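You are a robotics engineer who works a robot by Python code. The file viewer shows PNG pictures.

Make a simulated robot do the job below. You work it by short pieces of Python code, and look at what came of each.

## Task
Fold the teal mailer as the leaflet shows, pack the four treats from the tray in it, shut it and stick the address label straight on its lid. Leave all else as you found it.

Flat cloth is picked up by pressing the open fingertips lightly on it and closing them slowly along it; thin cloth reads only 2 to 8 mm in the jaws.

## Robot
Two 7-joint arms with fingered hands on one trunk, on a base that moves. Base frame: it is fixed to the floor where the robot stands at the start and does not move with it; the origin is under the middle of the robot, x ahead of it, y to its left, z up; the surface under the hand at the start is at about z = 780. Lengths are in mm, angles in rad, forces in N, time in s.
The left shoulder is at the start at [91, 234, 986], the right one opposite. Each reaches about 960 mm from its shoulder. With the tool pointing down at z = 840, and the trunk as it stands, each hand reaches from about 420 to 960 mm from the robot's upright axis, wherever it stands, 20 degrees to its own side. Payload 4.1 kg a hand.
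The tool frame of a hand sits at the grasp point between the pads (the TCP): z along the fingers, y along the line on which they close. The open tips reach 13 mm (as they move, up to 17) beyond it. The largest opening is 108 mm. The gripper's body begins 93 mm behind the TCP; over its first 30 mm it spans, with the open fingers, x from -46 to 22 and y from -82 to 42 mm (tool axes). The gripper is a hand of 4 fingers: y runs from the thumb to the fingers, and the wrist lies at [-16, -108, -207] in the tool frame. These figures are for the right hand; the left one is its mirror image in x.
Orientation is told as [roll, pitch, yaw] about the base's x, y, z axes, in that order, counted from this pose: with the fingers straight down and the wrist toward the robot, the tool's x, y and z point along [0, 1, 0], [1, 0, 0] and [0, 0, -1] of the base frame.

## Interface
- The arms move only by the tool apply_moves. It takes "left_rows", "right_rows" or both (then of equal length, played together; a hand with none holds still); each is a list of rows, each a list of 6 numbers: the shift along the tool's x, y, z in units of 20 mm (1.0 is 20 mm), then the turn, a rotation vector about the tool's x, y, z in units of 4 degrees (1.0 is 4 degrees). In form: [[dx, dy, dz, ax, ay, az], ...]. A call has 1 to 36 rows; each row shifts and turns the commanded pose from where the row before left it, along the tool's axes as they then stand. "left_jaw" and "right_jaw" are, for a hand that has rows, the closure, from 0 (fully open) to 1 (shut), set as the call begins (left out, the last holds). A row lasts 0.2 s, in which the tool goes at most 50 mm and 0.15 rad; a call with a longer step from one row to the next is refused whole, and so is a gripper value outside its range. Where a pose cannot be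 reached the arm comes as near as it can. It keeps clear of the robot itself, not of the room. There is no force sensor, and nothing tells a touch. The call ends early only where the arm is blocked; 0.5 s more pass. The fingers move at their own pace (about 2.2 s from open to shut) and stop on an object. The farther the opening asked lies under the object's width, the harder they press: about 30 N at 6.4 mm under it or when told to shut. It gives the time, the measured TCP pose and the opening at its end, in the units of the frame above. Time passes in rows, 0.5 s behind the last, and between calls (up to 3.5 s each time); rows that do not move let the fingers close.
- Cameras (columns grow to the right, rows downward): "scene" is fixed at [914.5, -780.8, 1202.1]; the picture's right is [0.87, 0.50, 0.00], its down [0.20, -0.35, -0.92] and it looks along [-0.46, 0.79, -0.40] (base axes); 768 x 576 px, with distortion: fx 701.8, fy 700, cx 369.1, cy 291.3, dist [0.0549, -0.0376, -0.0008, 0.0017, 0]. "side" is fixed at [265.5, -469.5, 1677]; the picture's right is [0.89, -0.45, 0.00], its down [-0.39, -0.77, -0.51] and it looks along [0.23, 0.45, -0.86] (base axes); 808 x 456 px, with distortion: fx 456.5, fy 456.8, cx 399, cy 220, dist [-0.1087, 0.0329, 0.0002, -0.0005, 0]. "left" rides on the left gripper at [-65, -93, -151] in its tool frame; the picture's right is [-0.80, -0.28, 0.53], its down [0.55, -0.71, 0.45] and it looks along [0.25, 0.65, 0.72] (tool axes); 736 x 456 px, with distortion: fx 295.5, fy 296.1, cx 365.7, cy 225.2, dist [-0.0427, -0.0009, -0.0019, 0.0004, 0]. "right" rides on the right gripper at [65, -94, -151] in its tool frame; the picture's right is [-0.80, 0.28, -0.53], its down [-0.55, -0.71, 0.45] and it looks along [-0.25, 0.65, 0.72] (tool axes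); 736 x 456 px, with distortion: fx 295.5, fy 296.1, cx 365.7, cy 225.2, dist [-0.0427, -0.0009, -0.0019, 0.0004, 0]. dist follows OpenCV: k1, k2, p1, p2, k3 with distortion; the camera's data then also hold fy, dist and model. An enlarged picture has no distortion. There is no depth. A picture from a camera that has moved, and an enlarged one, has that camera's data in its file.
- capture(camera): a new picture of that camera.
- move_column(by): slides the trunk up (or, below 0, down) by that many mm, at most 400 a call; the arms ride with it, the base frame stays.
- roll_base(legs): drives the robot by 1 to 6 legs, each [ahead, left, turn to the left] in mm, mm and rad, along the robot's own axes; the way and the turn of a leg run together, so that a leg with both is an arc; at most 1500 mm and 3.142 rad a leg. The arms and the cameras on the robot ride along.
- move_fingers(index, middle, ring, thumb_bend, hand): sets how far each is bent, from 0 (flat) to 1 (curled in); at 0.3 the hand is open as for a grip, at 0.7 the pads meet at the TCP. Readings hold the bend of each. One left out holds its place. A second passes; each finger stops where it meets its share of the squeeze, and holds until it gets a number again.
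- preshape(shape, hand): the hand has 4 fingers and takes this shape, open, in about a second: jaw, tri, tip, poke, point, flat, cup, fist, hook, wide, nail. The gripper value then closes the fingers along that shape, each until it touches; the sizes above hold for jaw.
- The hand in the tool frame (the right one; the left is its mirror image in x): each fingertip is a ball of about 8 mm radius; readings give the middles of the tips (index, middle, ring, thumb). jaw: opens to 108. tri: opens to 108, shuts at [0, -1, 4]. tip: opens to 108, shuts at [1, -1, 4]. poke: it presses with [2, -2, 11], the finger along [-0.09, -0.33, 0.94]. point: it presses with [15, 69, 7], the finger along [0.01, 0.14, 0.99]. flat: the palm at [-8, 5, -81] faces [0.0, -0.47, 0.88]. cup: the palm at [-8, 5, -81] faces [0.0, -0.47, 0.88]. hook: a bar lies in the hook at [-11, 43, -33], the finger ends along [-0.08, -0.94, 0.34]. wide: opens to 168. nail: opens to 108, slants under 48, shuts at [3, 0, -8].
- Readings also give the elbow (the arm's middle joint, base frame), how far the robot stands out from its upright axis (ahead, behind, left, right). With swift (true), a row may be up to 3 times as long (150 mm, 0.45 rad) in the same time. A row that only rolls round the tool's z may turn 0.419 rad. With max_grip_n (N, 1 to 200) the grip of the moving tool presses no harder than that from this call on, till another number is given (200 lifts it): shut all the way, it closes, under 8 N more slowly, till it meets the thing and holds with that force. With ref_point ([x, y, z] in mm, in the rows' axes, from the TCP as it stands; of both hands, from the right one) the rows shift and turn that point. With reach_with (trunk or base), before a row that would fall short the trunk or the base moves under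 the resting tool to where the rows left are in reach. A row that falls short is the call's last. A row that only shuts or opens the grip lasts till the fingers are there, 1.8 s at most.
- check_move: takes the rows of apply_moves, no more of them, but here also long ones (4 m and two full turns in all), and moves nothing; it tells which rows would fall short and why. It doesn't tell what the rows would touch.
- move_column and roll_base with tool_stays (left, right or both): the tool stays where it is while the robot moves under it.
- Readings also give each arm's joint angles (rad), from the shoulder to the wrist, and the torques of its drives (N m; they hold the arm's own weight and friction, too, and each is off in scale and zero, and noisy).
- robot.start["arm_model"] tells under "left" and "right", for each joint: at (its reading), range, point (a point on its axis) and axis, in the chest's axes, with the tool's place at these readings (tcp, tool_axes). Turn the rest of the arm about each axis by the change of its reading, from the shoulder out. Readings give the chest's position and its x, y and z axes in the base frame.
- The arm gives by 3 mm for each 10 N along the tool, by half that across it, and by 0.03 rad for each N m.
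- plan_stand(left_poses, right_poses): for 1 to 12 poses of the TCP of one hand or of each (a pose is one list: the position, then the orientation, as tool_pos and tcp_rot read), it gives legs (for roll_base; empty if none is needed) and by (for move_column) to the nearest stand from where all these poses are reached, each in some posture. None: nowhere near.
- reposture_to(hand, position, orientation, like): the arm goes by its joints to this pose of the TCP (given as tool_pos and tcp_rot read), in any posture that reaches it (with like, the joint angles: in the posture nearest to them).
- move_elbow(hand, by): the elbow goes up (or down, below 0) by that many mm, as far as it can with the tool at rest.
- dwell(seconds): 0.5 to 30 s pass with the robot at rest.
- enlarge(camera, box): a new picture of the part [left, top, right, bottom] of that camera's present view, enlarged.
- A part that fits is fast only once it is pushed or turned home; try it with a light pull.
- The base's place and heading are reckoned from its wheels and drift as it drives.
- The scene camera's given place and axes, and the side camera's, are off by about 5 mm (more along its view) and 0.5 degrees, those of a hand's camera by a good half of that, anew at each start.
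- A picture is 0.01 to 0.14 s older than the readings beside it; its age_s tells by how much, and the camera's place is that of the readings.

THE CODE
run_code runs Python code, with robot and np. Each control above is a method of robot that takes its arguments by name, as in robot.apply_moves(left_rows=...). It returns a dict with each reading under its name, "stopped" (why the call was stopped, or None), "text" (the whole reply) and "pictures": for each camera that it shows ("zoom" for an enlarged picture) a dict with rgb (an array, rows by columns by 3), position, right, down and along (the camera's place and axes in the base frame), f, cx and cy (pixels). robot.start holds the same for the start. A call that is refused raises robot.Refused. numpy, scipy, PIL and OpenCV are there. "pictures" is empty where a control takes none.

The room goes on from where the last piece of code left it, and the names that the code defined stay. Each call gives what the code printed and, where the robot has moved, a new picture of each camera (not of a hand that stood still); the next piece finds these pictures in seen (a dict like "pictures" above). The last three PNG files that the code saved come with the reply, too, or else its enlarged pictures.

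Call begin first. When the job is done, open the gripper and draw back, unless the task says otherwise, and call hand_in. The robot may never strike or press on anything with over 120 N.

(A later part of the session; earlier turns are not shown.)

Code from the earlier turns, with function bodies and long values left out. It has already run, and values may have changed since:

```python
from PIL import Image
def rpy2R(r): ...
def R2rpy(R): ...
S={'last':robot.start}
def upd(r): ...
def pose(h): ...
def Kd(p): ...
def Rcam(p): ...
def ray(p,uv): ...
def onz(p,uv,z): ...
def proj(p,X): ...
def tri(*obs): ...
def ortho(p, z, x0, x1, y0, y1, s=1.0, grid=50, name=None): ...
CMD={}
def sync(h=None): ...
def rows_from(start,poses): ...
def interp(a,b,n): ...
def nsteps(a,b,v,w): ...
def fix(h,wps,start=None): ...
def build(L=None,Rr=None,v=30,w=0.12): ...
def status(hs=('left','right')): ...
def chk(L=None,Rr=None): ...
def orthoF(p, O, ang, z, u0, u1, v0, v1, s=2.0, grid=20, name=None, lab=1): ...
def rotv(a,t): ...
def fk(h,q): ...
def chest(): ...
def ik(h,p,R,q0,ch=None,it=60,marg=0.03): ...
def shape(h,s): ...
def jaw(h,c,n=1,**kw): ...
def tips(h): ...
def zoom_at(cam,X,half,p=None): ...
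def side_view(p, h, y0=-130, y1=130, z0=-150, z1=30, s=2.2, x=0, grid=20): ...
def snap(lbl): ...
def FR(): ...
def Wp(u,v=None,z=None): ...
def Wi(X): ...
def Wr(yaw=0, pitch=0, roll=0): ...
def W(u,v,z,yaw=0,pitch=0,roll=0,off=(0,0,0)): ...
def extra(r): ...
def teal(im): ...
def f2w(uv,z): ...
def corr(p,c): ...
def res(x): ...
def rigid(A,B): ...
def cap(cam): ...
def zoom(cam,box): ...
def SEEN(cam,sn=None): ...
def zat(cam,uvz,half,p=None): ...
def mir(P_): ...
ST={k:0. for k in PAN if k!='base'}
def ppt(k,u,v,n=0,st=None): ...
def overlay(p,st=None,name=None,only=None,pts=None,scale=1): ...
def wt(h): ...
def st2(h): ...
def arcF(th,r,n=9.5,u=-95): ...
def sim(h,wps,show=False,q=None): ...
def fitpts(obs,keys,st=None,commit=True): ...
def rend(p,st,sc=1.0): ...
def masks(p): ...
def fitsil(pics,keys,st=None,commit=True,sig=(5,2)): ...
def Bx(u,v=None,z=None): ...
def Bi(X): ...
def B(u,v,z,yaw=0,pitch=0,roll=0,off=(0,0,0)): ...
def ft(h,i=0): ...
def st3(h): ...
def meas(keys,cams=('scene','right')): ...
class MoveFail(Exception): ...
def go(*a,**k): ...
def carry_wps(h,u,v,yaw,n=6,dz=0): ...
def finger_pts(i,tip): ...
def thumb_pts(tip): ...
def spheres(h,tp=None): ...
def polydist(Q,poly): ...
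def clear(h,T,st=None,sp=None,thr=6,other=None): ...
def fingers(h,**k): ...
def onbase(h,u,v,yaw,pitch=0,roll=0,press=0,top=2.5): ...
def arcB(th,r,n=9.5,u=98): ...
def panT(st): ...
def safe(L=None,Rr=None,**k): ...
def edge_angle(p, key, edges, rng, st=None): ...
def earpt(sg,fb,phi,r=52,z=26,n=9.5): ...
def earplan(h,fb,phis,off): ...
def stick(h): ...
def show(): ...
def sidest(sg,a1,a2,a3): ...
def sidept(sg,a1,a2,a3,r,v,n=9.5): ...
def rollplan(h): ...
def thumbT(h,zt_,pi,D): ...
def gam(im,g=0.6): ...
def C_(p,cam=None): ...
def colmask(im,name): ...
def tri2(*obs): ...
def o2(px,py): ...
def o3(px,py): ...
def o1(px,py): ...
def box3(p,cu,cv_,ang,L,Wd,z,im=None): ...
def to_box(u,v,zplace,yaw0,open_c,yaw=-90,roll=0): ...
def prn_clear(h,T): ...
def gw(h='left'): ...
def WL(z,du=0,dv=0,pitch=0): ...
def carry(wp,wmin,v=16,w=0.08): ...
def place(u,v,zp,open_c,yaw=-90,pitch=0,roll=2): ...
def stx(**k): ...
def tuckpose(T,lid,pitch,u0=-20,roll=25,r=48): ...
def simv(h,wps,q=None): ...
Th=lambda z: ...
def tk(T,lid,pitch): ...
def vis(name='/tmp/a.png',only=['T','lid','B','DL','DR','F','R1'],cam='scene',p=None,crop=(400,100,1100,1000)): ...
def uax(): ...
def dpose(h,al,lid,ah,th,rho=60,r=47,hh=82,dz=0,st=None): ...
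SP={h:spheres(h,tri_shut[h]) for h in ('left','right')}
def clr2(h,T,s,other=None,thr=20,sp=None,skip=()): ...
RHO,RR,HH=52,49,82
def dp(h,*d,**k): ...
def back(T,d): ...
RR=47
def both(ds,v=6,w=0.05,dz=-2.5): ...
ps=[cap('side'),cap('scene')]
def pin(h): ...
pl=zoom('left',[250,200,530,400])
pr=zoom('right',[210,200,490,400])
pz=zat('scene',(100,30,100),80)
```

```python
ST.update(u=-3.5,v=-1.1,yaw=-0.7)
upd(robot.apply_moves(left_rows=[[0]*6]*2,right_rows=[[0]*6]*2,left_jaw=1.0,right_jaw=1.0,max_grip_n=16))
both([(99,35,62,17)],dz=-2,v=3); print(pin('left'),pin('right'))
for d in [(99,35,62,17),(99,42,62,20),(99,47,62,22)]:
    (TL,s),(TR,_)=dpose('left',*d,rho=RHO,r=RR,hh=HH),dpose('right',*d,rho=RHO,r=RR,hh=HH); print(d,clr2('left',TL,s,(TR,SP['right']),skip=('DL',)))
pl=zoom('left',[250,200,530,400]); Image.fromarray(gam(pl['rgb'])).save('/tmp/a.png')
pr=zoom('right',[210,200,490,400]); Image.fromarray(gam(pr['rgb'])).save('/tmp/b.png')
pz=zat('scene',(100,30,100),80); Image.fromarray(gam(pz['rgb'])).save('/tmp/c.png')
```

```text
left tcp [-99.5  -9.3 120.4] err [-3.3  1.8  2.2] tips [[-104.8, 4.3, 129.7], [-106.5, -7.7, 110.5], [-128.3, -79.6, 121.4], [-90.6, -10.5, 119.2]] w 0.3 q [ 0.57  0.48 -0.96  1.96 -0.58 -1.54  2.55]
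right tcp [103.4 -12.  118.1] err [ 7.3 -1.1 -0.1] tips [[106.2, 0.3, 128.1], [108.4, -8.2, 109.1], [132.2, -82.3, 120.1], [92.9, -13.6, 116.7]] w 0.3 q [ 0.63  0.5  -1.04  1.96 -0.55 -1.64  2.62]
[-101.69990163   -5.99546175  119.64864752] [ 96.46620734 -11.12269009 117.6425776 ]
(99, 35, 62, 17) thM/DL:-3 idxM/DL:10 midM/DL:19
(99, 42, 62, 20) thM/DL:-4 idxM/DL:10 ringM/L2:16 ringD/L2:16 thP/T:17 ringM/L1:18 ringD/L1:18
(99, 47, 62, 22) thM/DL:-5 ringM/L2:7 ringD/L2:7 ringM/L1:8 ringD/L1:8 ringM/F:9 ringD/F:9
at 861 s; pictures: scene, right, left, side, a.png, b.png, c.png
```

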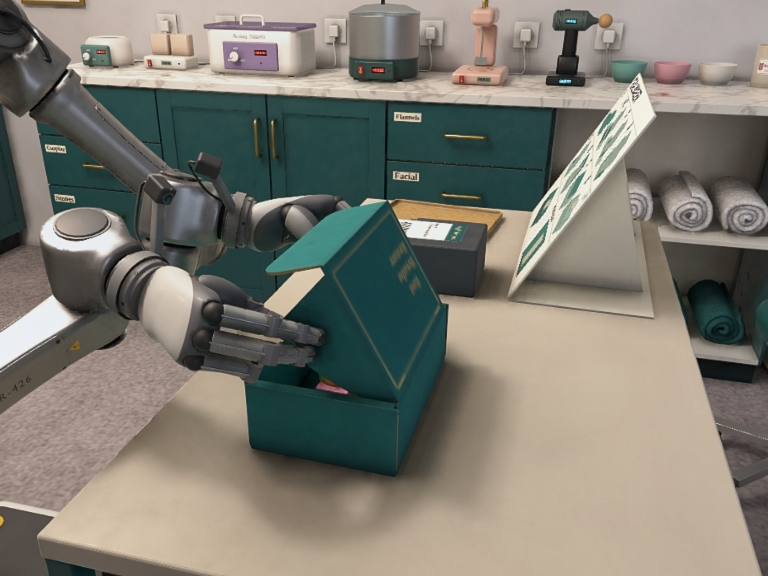

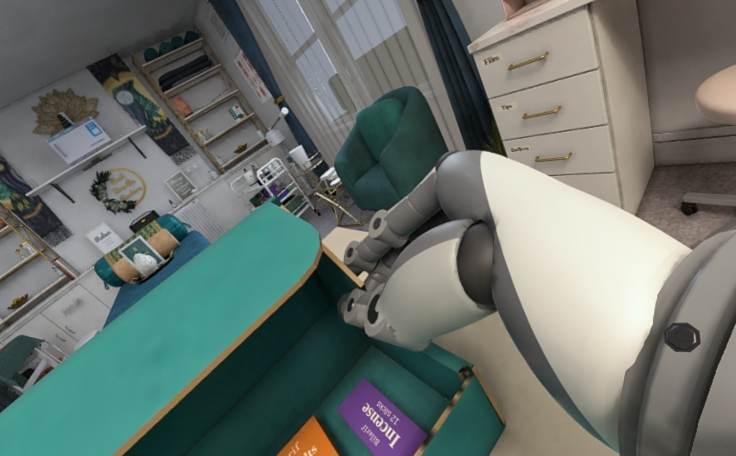

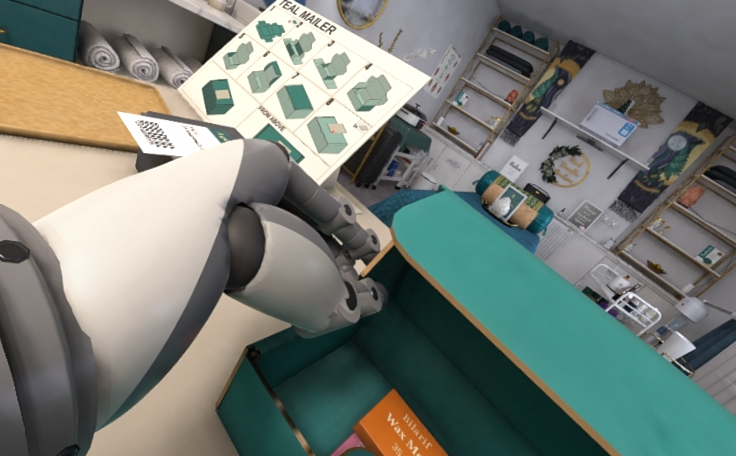

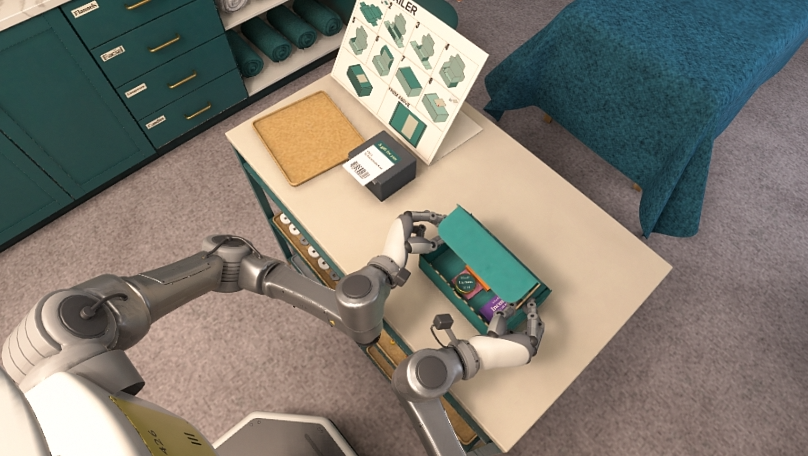

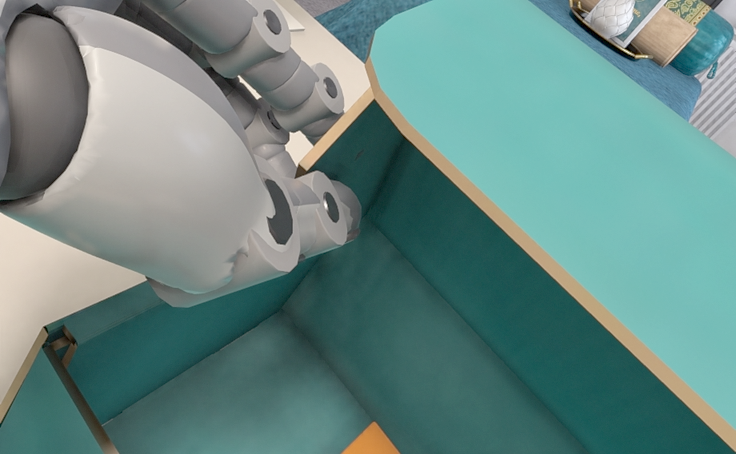

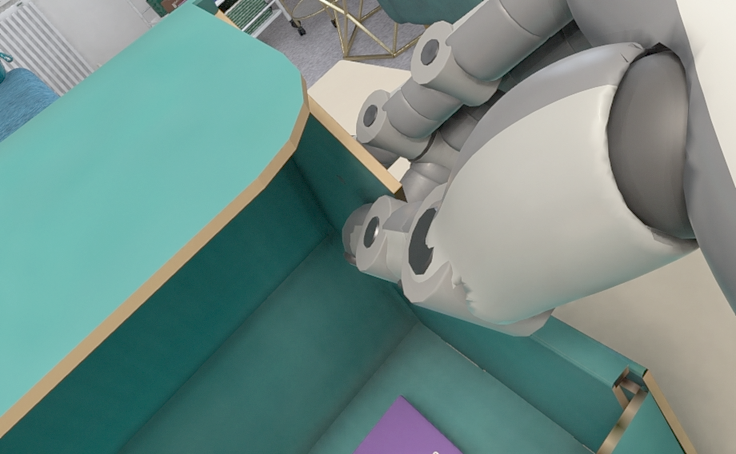

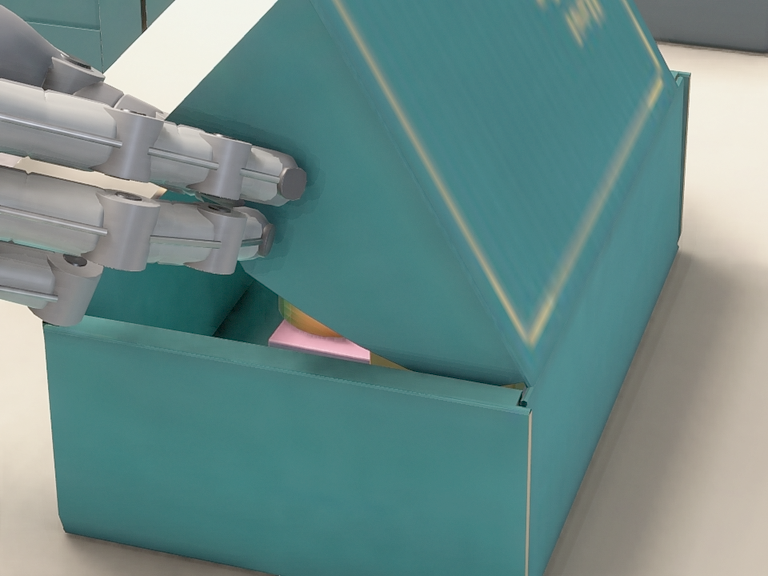

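```python
ST.update(u=-4.5,v=0,yaw=-0.7); HH=85
both([(98,38,62,17),(98,47,62,18)],dz=-1,v=3); print(pin('left'),pin('right'))
pl=zoom('left',[200,200,480,420]); Image.fromarray(gam(pl['rgb'])).save('/tmp/a.png')
pz=zat('side',(0,0,100),150); Image.fromarray(pz['rgb']).save('/tmp/b.png')
pz=zat('scene',(100,10,80),90); Image.fromarray(gam(pz['rgb'])).save('/tmp/c.png')
```

```text
left tcp [-99.1 -20.9 107.1] err [-2.2 -0.1  4.1] tips [[-104.2, -6.9, 116.3], [-105.3, -19.0, 97.6], [-127.8, -91.3, 106.5], [-90.7, -21.7, 105.1]] w 0.3 q [ 0.54  0.49 -0.99  1.94 -0.63 -1.52  2.6 ]
right tcp [103.6 -20.4 106.3] err [6.6 0.3 3.3] tips [[106.5, -8.4, 115.6], [108.6, -16.3, 97.8], [132.2, -90.8, 106.5], [93.1, -22.0, 104.8]] w 0.3 q [ 0.57  0.47 -1.02  1.93 -0.64 -1.59  2.62]
[-102.41659101  -16.1016698   106.00822865] [ 95.58489943 -18.39699893 105.75893733]
at 863 s; pictures: scene, right, left, side, a.png, b.png, c.png
```

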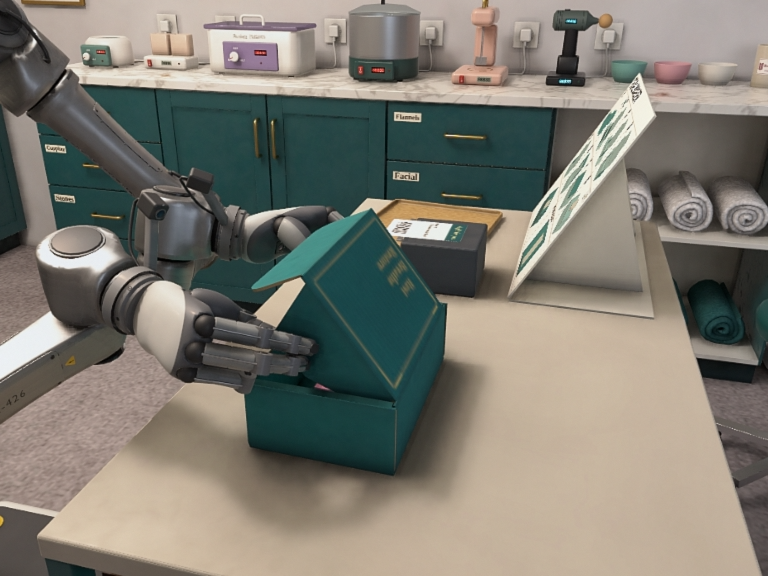

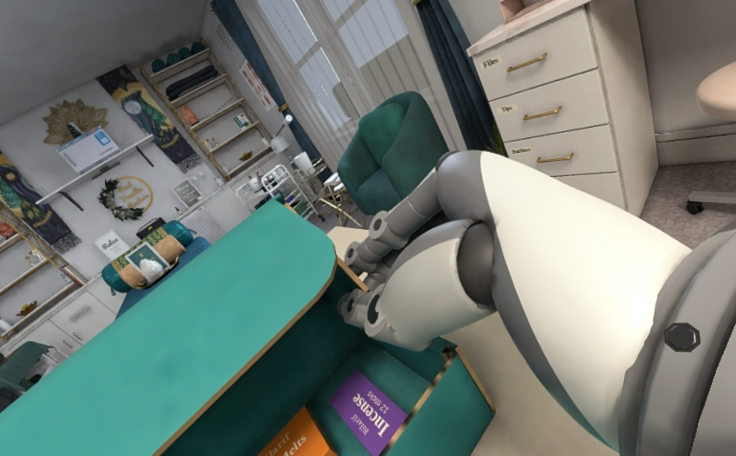

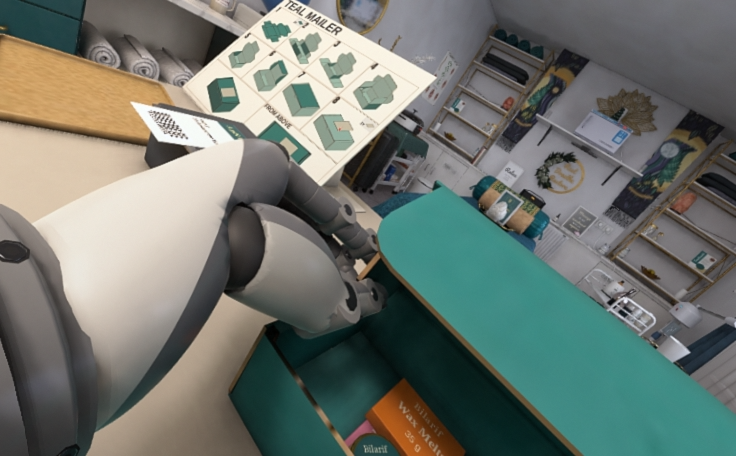

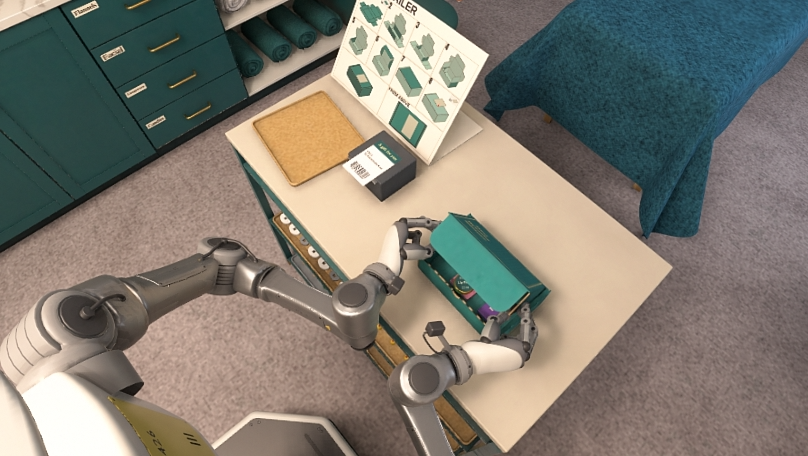

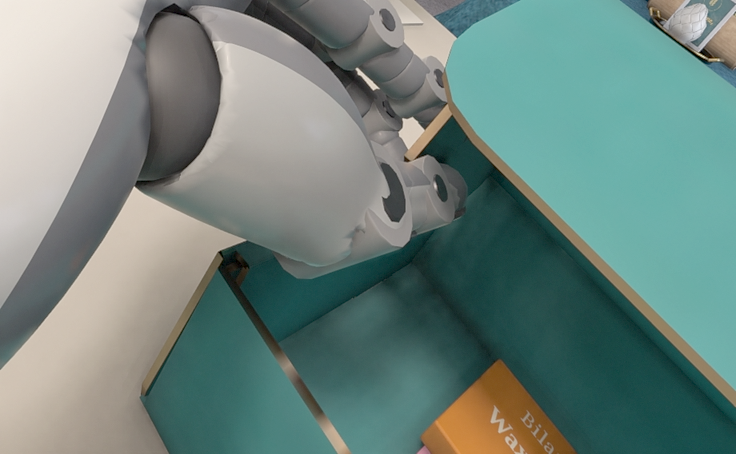

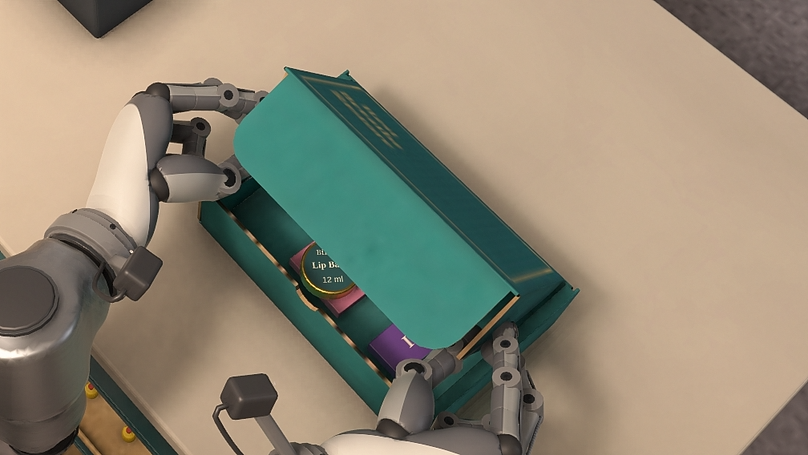

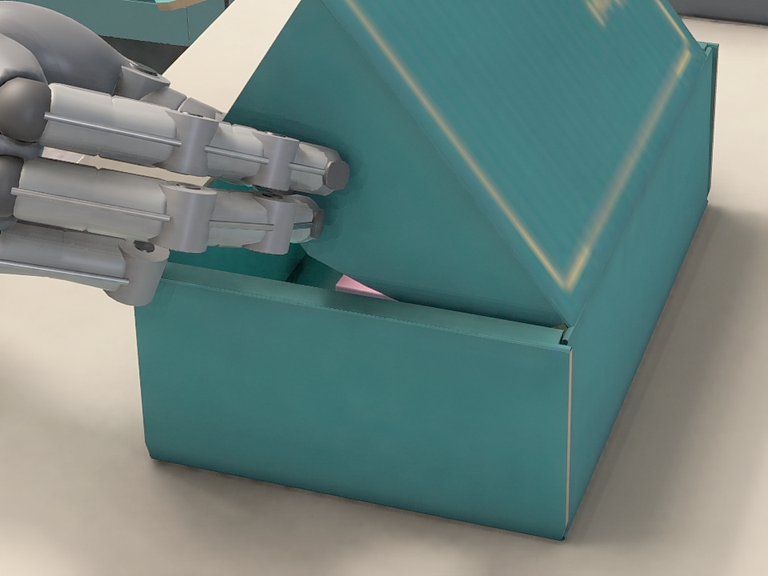

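```python
ST0=dict(ST)
ST.update(lid=44,DL=92,DR=92,u=-4,v=2)
ps=[zat('side',(0,0,100),170),zat('scene',(0,10,100),170)]
fitsil(ps,['u','v','yaw','lid','T'],commit=True,sig=(5,2))
overlay(ps[0],name='/tmp/a.png',only=['T','lid','B','DL','DR','F','R1','L1']); overlay(ps[1],name='/tmp/b.png',only=['T','lid','B','DL','DR','F','R1','R2','L1'])
for h,k in (('left','DL'),('right','DR')):
    R,t=panT(ST)[k]; print(h,np.round((wt(h)-t)@R,1).tolist()); print(clr2(h,pose(h),ST,sp=spheres(h),skip=(k,),thr=30))
```

```text
{'u': -6.7, 'v': 0.4, 'yaw': -1.4, 'lid': 43.9, 'T': 63.6}
left [[-137.4, 229.9, -1.2], [-158.7, 223.6, -2.9], [-207.2, 277.6, -26.3], [-156.3, 231.0, 11.9]]
thM/DL:1 idxM/DL:5 midM/DL:11 midT/L2:16 ringM/L2:16 ringD/L2:16 ringM/F:17
right [[136.9, 228.9, -8.0], [154.4, 220.5, -10.8], [204.2, 275.3, -37.0], [154.8, 229.6, 4.6]]
thM/DR:-5 idxM/DR:13 midT/R2:16 midT/R1:17 midT/R3:18 ringM/R2:18 ringD/R2:18
at 863 s; pictures: a.png, b.png
```

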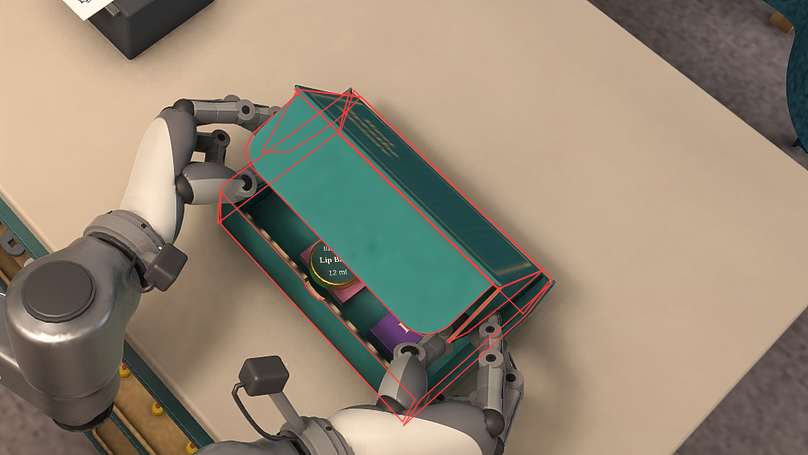

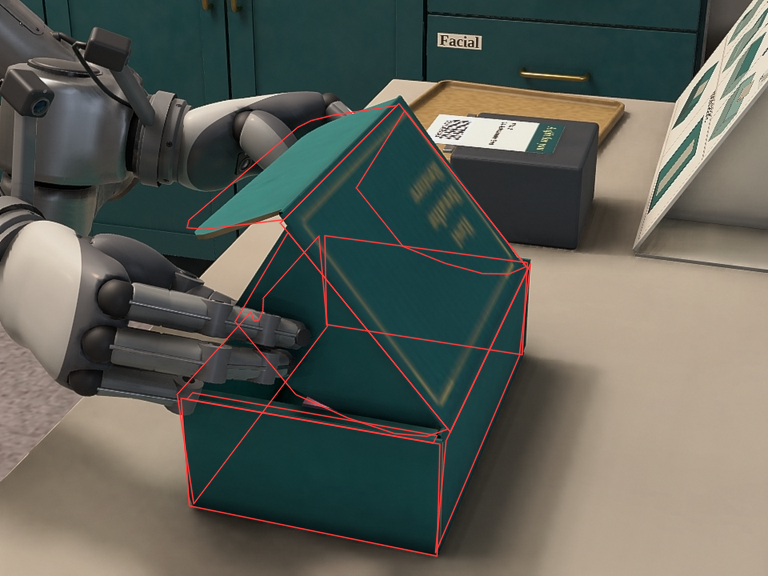

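```python
ST.update(ST0); ST.update(T=74)
for d in [(98,54,62,18)]:
    (TL,s),(TR,_)=dpose('left',*d,rho=RHO,r=RR,hh=HH),dpose('right',*d,rho=RHO,r=RR,hh=HH); print(d,clr2('left',TL,s,(TR,SP['right']),skip=('DL',),thr=25))
both([(98,54,62,17)],dz=-1,v=3); print(pin('left'),pin('right'))
pz=zat('scene',(100,10,80),90); Image.fromarray(gam(pz['rgb'])).save('/tmp/a.png')
ST.update(u=-6)
both([(91,54,62,17)],dz=-1,v=2); print(pin('left'),pin('right'))
pl=zoom('left',[200,200,480,420]); Image.fromarray(gam(pl['rgb'])).save('/tmp/b.png')
pz=zat('scene',(100,10,80),90); Image.fromarray(gam(pz['rgb'])).save('/tmp/c.png')
```

```text
(98, 54, 62, 18) thM/DL:-5 thP/T:1 midT/L2:1 midT/L3:3 ringM/L1:3 ringD/L1:3 thM/T:4
left tcp [-99.2 -22.5  94.5] err [-2.3  1.1  2.9] tips [[-104.4, -8.0, 104.6], [-105.4, -20.8, 84.9], [-128.1, -92.8, 95.3], [-90.8, -23.3, 92.5]] w 0.3 q [ 0.53  0.49 -0.99  1.94 -0.63 -1.51  2.6 ]
right tcp [101.3 -23.7  92.3] err [ 4.4 -0.2  0.7] tips [[103.4, -12.2, 99.6], [105.9, -21.0, 83.8], [130.1, -94.0, 94.5], [90.8, -25.4, 90.8]] w 0.3 q [ 0.55  0.46 -1.03  1.92 -0.63 -1.59  2.62]
[-102.54068215  -17.67395081   93.61918097] [ 92.99388612 -22.19505809  91.27649576]
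left tcp [-101.7  -23.    95.1] err [0.9 0.9 3.8] tips [[-105.7, -9.0, 105.6], [-107.9, -21.2, 85.6], [-131.2, -93.0, 96.1], [-93.3, -23.9, 93.1]] w 0.3 q [ 0.52  0.5  -0.98  1.95 -0.62 -1.49  2.59]
right tcp [106.5 -23.5  91.4] err [3.8 0.4 0.1] tips [[108.5, -12.0, 98.8], [110.7, -21.2, 82.4], [135.7, -93.6, 93.5], [96.0, -25.2, 89.9]] w 0.3 q [ 0.55  0.47 -1.02  1.93 -0.63 -1.58  2.61]
[-106.27969519  -18.25795508   94.33399672] [ 96.5369337  -22.1457834   90.21818611]
at 866 s; pictures: scene, right, left, side, a.png, b.png, c.png
```

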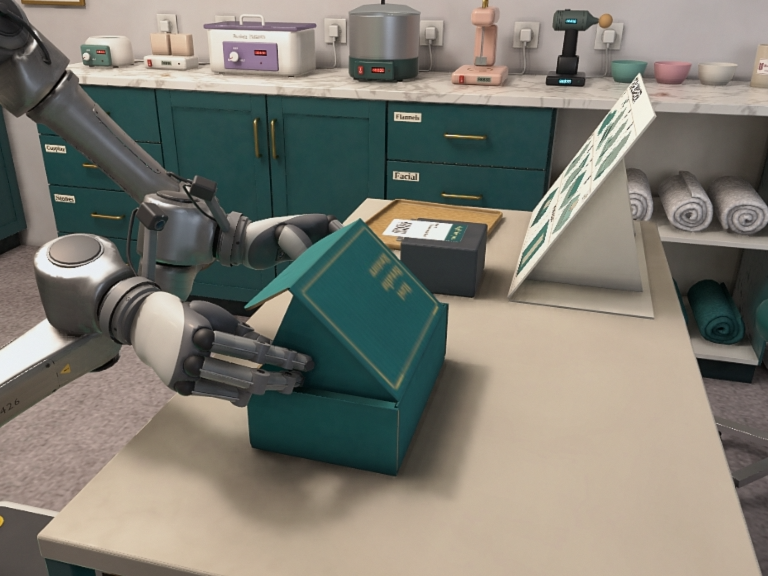

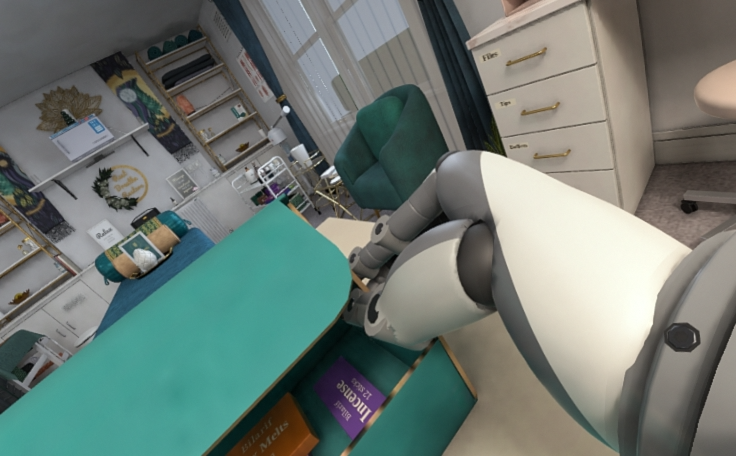

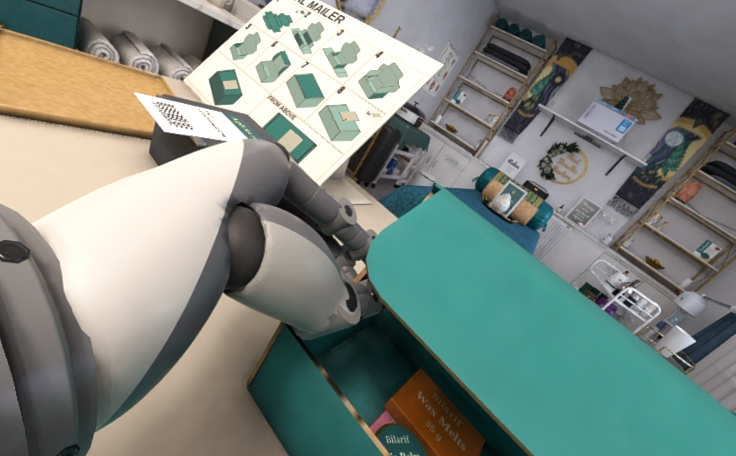

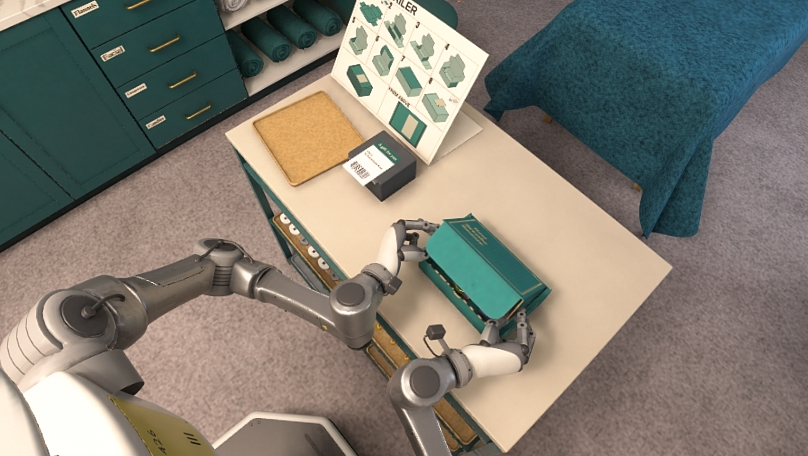

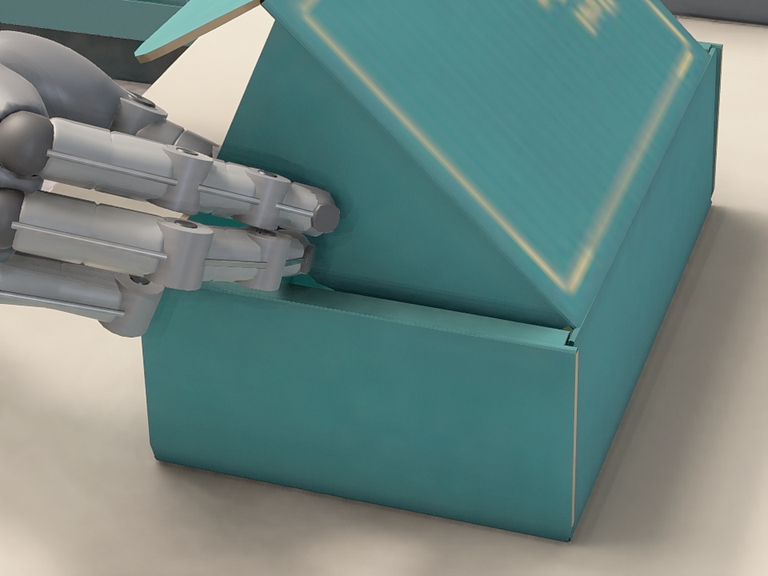

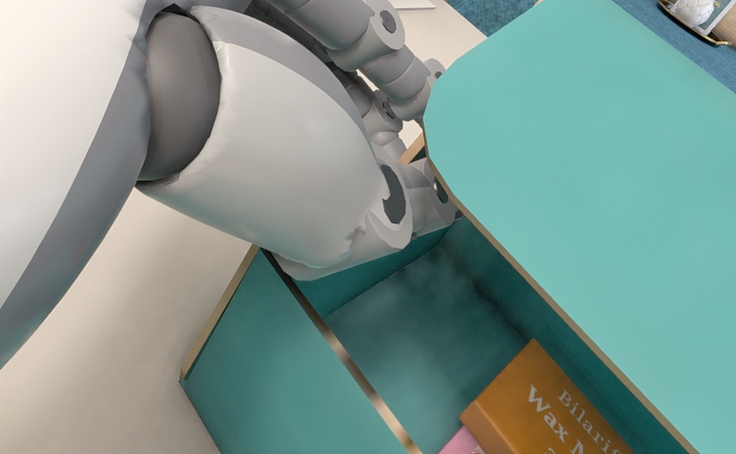

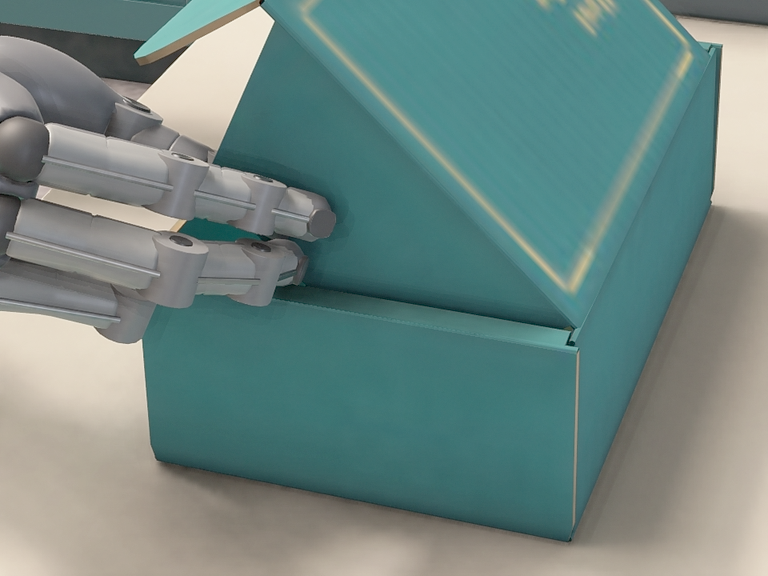

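```python
jaw('right',0.8,n=4); st3('right'); st3('left')
p,R=CMD['right']; d=lambda du,dv,dz:(Wp(*(Wi(p)+[du,dv,dz])),R)
go(Rr=[d(2,-12,3),d(8,-35,5),d(60,-70,15)],v=6); go(Rr=[d(120,-60,50)],v=15); st3('left')
ST.update(lid=52,DL=89,DR=88,u=-6,v=2,yaw=-1,T=74)
ps=[zat('side',(0,0,100),170),zat('scene',(0,10,100),170)]
fitsil(ps,['u','v','yaw','lid'],commit=True,sig=(5,2))
overlay(ps[0],name='/tmp/a.png',only=['T','lid','B','DL','DR','F','R1','L1']); overlay(ps[1],name='/tmp/b.png',only=['T','lid','B','DR','F','R1','R2']);
```

```text
right tcp [104.3 -23.6  91.5] err [1.7 0.3 0.2] tips [[115.9, -9.1, 100.8], [122.2, -14.9, 83.2], [127.2, -85.7, 89.1], [87.3, -29.5, 87.0]] w 21.6 q [ 0.55  0.48 -1.02  1.94 -0.62 -1.56  2.61]
left tcp [-100.7  -21.7   93. ] err [2.  2.2 1.7] tips [[-104.3, -9.8, 102.9], [-106.5, -20.0, 83.6], [-130.6, -91.5, 94.3], [-91.8, -23.1, 92.2]] w 0.6 q [ 0.52  0.5  -0.98  1.95 -0.62 -1.49  2.59]
left tcp [-100.   -22.5   92.5] err [2.7 1.4 1.2] tips [[-102.6, -10.3, 102.6], [-105.7, -20.9, 83.1], [-130.0, -92.3, 94.2], [-90.9, -25.3, 91.9]] w 0.0 q [ 0.52  0.5  -0.98  1.95 -0.61 -1.49  2.59]
{'u': 0.2, 'v': -5.2, 'yaw': -4.2, 'lid': 50.6}
at 875 s; pictures: scene, right, side, a.png, b.png
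```

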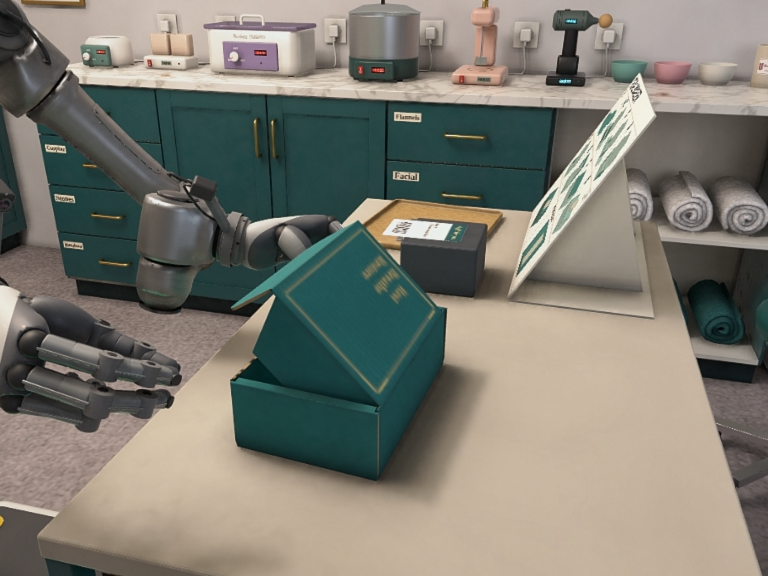

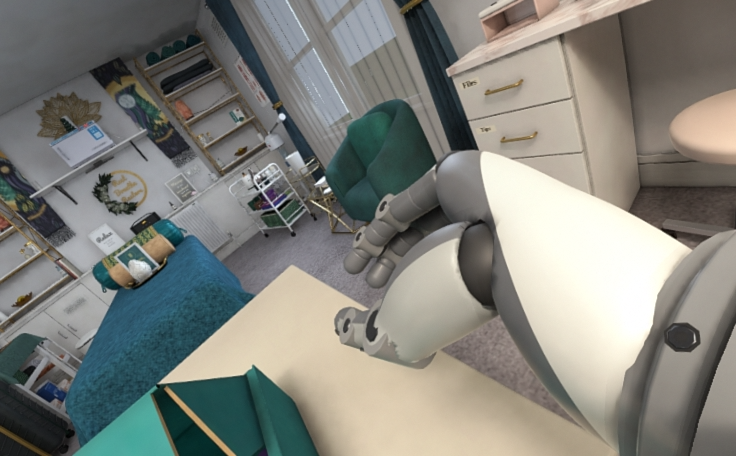

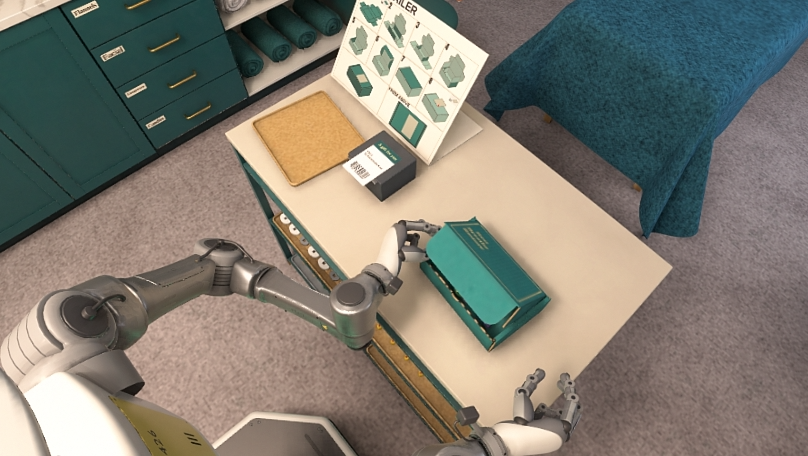

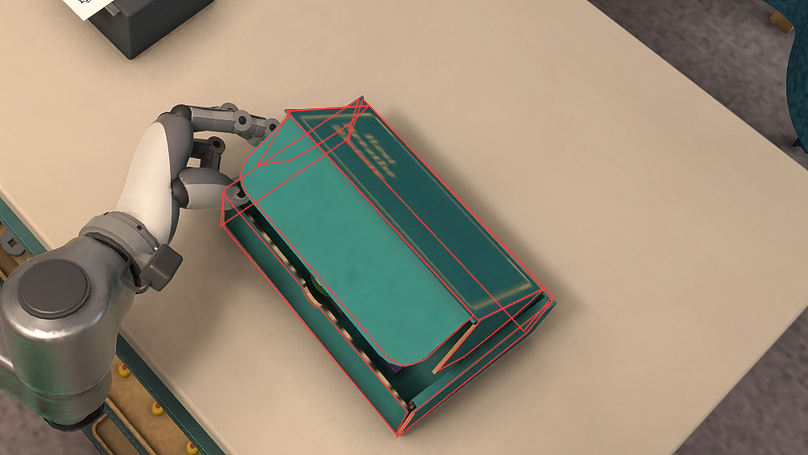

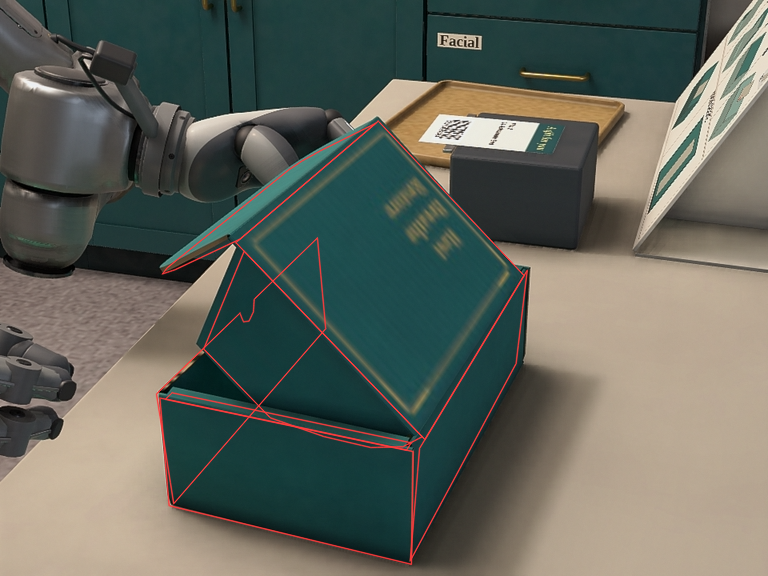

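```python
jaw('right',0.5,n=4); tp=np.array(S['last']['right_fingertips']); print(tp)
def vpose(lid,ht=50,u0=45,roll=68,nt=-9.5,nf=-9.5,st=None,tp=None):
    # thumb on the lid, middle finger behind the back wall
    tp=np.array(S['last']['right_fingertips']) if tp is None else tp
    s=dict(st or ST); s['lid']=lid; Pt=ppt('lid',u0,143+ht,nt,s); RB,tB=panT(s)['B']; best=None
    for pit in np.arange(-80,0,0.25):
        T=W(*Pt,s['yaw'],pit,roll,off=tp[3]); X=Wi(tp[:2]@T[1].T+T[0]); n=((X-tB)@RB)[:,2].max()
        if best is None or abs(n-nf)<best[0]: best=(abs(n-nf),pit,T,X)
    return best[2],s,best[1],best[3]
for ht in (45,55):
  for lid in (51,62,75,85):
    T,s,pit,X=vpose(lid,ht=ht); print(ht,lid,pit,np.round(X).tolist(),clr2('right',T,s,sp=spheres('right'),other=(CMD['left'],spheres('left')),thr=12))
wp=[W(200,40,190,-10,-20,60)]+[vpose(l,nt=-30,nf=-25)[0] for l in (51,)]+[vpose(l)[0] for l in (51,62,75,85)]
simv('right',wp)
```

```text
[[  8.7  34.2   5. ]
 [-11.   34.9   3.6]
 [-26.9  -8.  -60.1]
 [ -2.4 -35.1   2.8]]
45 51 -53.25 [[46.0, 89.0, 61.0], [54.0, 74.0, 50.0]] ringM/B:-9 ringM/lid:-8 ringD/lid:-8 ringP/B:-6 ringD/DR:-5 ringM/DR:-3 thT/lid:0
45 62 -47.0 [[46.0, 87.0, 61.0], [54.0, 74.0, 48.0]] ringM/B:-9 ringP/B:-7 ringD/DR:-6 ringM/lid:-5 ringD/lid:-5 ringM/DR:-3 thT/lid:-0
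45 75 -40.75 [[46.0, 86.0, 58.0], [54.0, 74.0, 45.0]] ringM/B:-9 ringP/B:-8 ringD/DR:-6 ringD/R2:-6 ringD/R3:-4 ringD/lid:-4 ringM/DR:-3
45 85 -37.0 [[46.0, 85.0, 55.0], [54.0, 74.0, 40.0]] ringM/B:-9 ringT/R2:-8 ringD/R3:-8 ringP/B:-8 ringD/R2:-7 ringT/R1:-7 ringD/DR:-6
55 51 -45.5 [[46.0, 88.0, 75.0], [54.0, 75.0, 62.0]] ringM/B:-9 ringM/lid:-9 ringD/lid:-9 ringP/B:-7 ringM/DR:-3 ringD/DR:-3 ringP/lid:-3
55 62 -37.0 [[46.0, 86.0, 76.0], [54.0, 75.0, 61.0]] ringM/B:-9 ringM/lid:-9 ringD/lid:-9 ringP/B:-8 ringM/DR:-3 ringD/DR:-3 ringP/lid:-3
55 75 -27.75 [[46.0, 83.0, 76.0], [54.0, 75.0, 60.0]] ringP/B:-9 ringM/B:-8 ringM/lid:-8 ringD/lid:-8 ringD/DR:-5 ringM/DR:-3 ringP/lid:-2
55 85 -22.25 [[45.0, 81.0, 73.0], [54.0, 75.0, 56.0]] ringP/B:-9 ringM/B:-8 ringD/DR:-6 ringM/lid:-6 ringD/lid:-6 ringD/R2:-4 ringM/DR:-3
   [200.  40. 190.] err 0.1 margin 0.21 j4 [ 1.32  1.27 -1.42  1.81  1.69 -0.39  1.49] [[539.0, -353.0, 390.0], [485.0, -259.0, 367.0], [372.0, -62.0, 311.0]]
   [ 53.  76. 106.] err 0.0 margin 0.75 j4 [ 1.27  0.81 -1.28  1.36  2.04 -0.68  1.43] [[419.0, -254.0, 309.0], [366.0, -159.0, 292.0], [248.0, 33.0, 228.0]]
   [52. 61. 89.] err 0.0 margin 0.82 j5 [ 1.25  0.82 -1.3   1.39  2.04 -0.68  1.46] [[423.0, -257.0, 303.0], [368.0, -163.0, 283.0], [248.0, 24.0, 212.0]]
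   [52. 57. 86.] err 0.0 margin 0.86 j5 [ 1.26  0.86 -1.37  1.49  1.95 -0.52  1.48] [[435.0, -263.0, 309.0], [375.0, -174.0, 283.0], [246.0, 4.0, 205.0]]
   [51. 52. 81.] err 0.0 margin 0.93 j4 [ 1.28  0.89 -1.48  1.58  1.81 -0.33  1.55] [[443.0, -267.0, 318.0], [379.0, -184.0, 283.0], [245.0, -15.0, 194.0]]
   [51. 50. 75.] err 0.0 margin 0.89 j4 [ 1.32  0.9  -1.6   1.62  1.66 -0.18  1.66] [[443.0, -266.0, 328.0], [379.0, -188.0, 284.0], [244.0, -26.0, 184.0]]
at 877 s; pictures: scene, right, side
```

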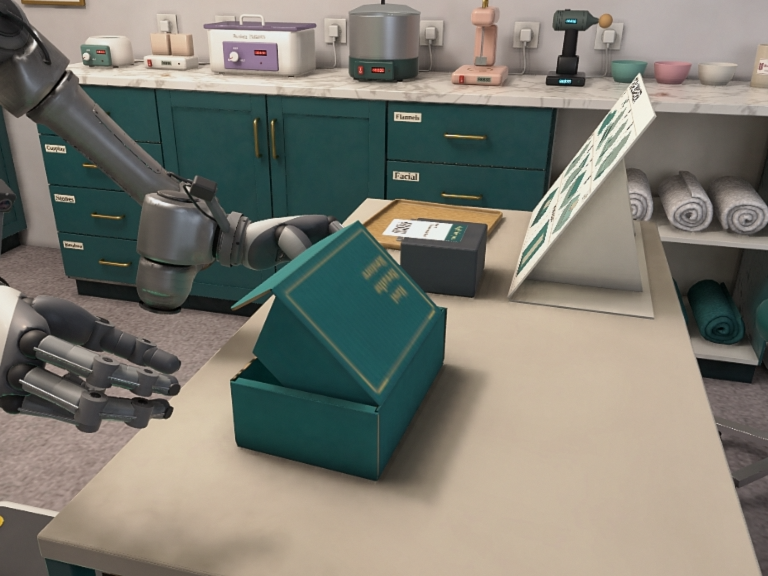

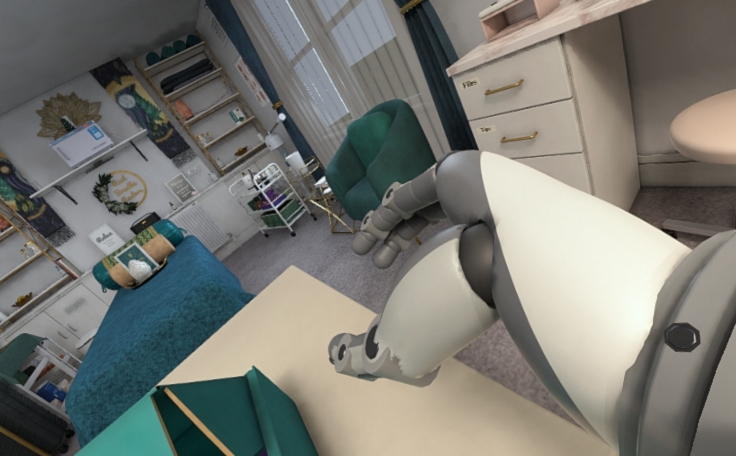

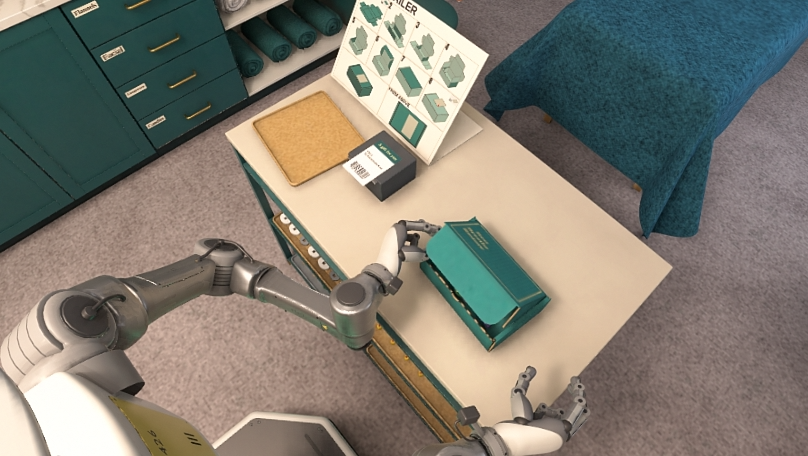

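```python
shape('right','jaw'); jaw('right',0.5,n=5); tp=np.array(S['last']['right_fingertips']); print(tp)
def vpose(lid,ht=50,u0=25,roll=25,nt=-9.5,nf=-9.5,st=None,tp=None):
    tp=np.array(S['last']['right_fingertips']) if tp is None else tp
    s=dict(st or ST); s['lid']=lid; Pt=ppt('lid',u0,143+ht,nt,s); RB,tB=panT(s)['B']; best=None
    for pit in np.arange(-80,0,0.25):
        T=W(*Pt,s['yaw'],pit,roll,off=tp[3]); X=Wi(tp[:3]@T[1].T+T[0]); n=((X-tB)@RB)[:,2].max()
        if best is None or abs(n-nf)<best[0]: best=(abs(n-nf),pit,T,X)
    return best[2],s,best[1],best[3]
for roll in (20,40):
  for lid in (51,62,75,85):
    T,s,pit,X=vpose(lid,roll=roll); print(roll,lid,pit,np.round(X).tolist(),clr2('right',T,s,sp=spheres('right'),other=(CMD['left'],spheres('left')),thr=8))
  wp=[W(200,40,190,-10,-20,50)]+[vpose(l,nt=-30,nf=-25,roll=roll)[0] for l in (51,)]+[vpose(l,roll=roll)[0] for l in (51,62,75,85)]
  simv('right',wp)
```

```text
[[  8.7  33.6   3.8]
 [-10.2  34.7   3.8]
 [-27.1  35.6   1.1]
 [ -3.7 -35.1   2.8]]
20 51 -51.5 [[20.0, 83.0, 62.0], [37.0, 78.0, 57.0], [54.0, 74.0, 55.0]] ringT/B:-0 thT/lid:-0 midT/B:2 idxT/B:6 thD/lid:7 ringD/B:8
20 62 -44.25 [[20.0, 82.0, 62.0], [37.0, 77.0, 56.0], [54.0, 74.0, 54.0]] ringT/B:-0 thT/lid:-0 midT/B:1 idxT/B:5 thD/lid:7 ringD/B:8
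20 75 -36.75 [[20.0, 81.0, 60.0], [37.0, 77.0, 54.0], [54.0, 74.0, 51.0]] thT/lid:-0 ringT/B:0 midT/B:1 idxT/B:4 thD/lid:7 ringD/B:8
20 85 -32.5 [[20.0, 80.0, 56.0], [37.0, 76.0, 50.0], [54.0, 74.0, 47.0]] thT/lid:-0 ringT/B:0 midT/B:1 idxT/B:3 thD/lid:7 ringD/B:7
   [200.  40. 190.] err 0.0 margin 0.20 j4 [ 1.27  1.22 -1.25  1.78  1.62 -0.65  1.44] [[532.0, -343.0, 375.0], [476.0, -248.0, 365.0], [356.0, -49.0, 340.0]]
   [ 29.  77. 105.] err 28.0 margin 0.03 j4 [ 1.6   0.07 -0.98  0.06  1.59 -1.59  0.58] [[120.0, -224.0, 353.0], [119.0, -114.0, 341.0], [113.0, 118.0, 317.0]]
   [28. 62. 89.] err 13.1 margin 0.17 j4 [ 1.53  0.13 -0.97  0.21  1.58 -1.62  0.68] [[150.0, -217.0, 333.0], [141.0, -107.0, 320.0], [122.0, 124.0, 293.0]]
   [27. 58. 86.] err 94.3 margin 0.03 j4 [ 1.62 -0.   -0.97  0.06  1.57 -1.51  0.48] [[91.0, -234.0, 351.0], [81.0, -125.0, 339.0], [58.0, 106.0, 313.0]]
   [27. 54. 80.] err 514.7 margin 0.03 j2 [ 1.48 -0.27 -1.95  0.06  2.45 -1.82  0.16] [[28.0, -286.0, 252.0], [-9.0, -182.0, 241.0], [-75.0, 28.0, 163.0]]
   [27. 52. 74.] err 453.4 margin 0.03 j5 [ 1.34 -0.2  -2.45  0.06  2.83 -1.96  0.33] [[75.0, -278.0, 201.0], [40.0, -175.0, 185.0], [5.0, 34.0, 86.0]]
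40 51 -46.25 [[22.0, 91.0, 69.0], [36.0, 82.0, 60.0], [50.0, 75.0, 53.0]] ringT/B:-0 thT/lid:-0 midT/B:5 thD/lid:6 ringD/B:7
40 62 -39.25 [[22.0, 88.0, 70.0], [36.0, 81.0, 59.0], [50.0, 75.0, 52.0]] ringT/B:-0 thT/lid:-0 midT/B:4 thD/lid:6 ringD/B:7
40 75 -32.0 [[22.0, 86.0, 68.0], [36.0, 80.0, 57.0], [50.0, 75.0, 49.0]] thT/lid:-0 ringT/B:0 midT/B:3 thD/lid:6 ringD/B:7
40 85 -28.0 [[22.0, 84.0, 64.0], [36.0, 79.0, 53.0], [50.0, 74.0, 45.0]] ringT/B:-0 thT/lid:-0 midT/B:3 thD/lid:6 ringD/B:7 idxT/B:7
   [200.  40. 190.] err 0.0 margin 0.20 j4 [ 1.27  1.22 -1.25  1.78  1.62 -0.65  1.44] [[532.0, -343.0, 375.0], [476.0, -248.0, 365.0], [356.0, -49.0, 340.0]]
   [ 30.  80. 108.] err 0.0 margin 0.80 j4 [ 1.41  0.58 -1.25  1.02  1.92 -1.15  1.16] [[323.0, -216.0, 331.0], [278.0, -116.0, 325.0], [177.0, 92.0, 290.0]]
   [29. 65. 92.] err 0.0 margin 0.85 j6 [ 1.39  0.58 -1.26  1.05  1.93 -1.15  1.18] [[329.0, -218.0, 322.0], [281.0, -119.0, 313.0], [177.0, 86.0, 272.0]]
   [29. 60. 89.] err 0.0 margin 0.94 j6 [ 1.38  0.67 -1.31  1.25  1.84 -0.99  1.26] [[358.0, -226.0, 327.0], [300.0, -133.0, 315.0], [175.0, 59.0, 272.0]]
   [29. 56. 83.] err 0.0 margin 1.09 j5 [ 1.37  0.73 -1.38  1.41  1.69 -0.84  1.37] [[381.0, -234.0, 331.0], [315.0, -148.0, 313.0], [173.0, 32.0, 266.0]]
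   [29. 53. 77.] err 0.0 margin 1.03 j4 [ 1.37  0.76 -1.42  1.49  1.59 -0.76  1.44] [[391.0, -238.0, 331.0], [321.0, -156.0, 309.0], [172.0, 16.0, 259.0]]
at 880 s; pictures: scene, side
```

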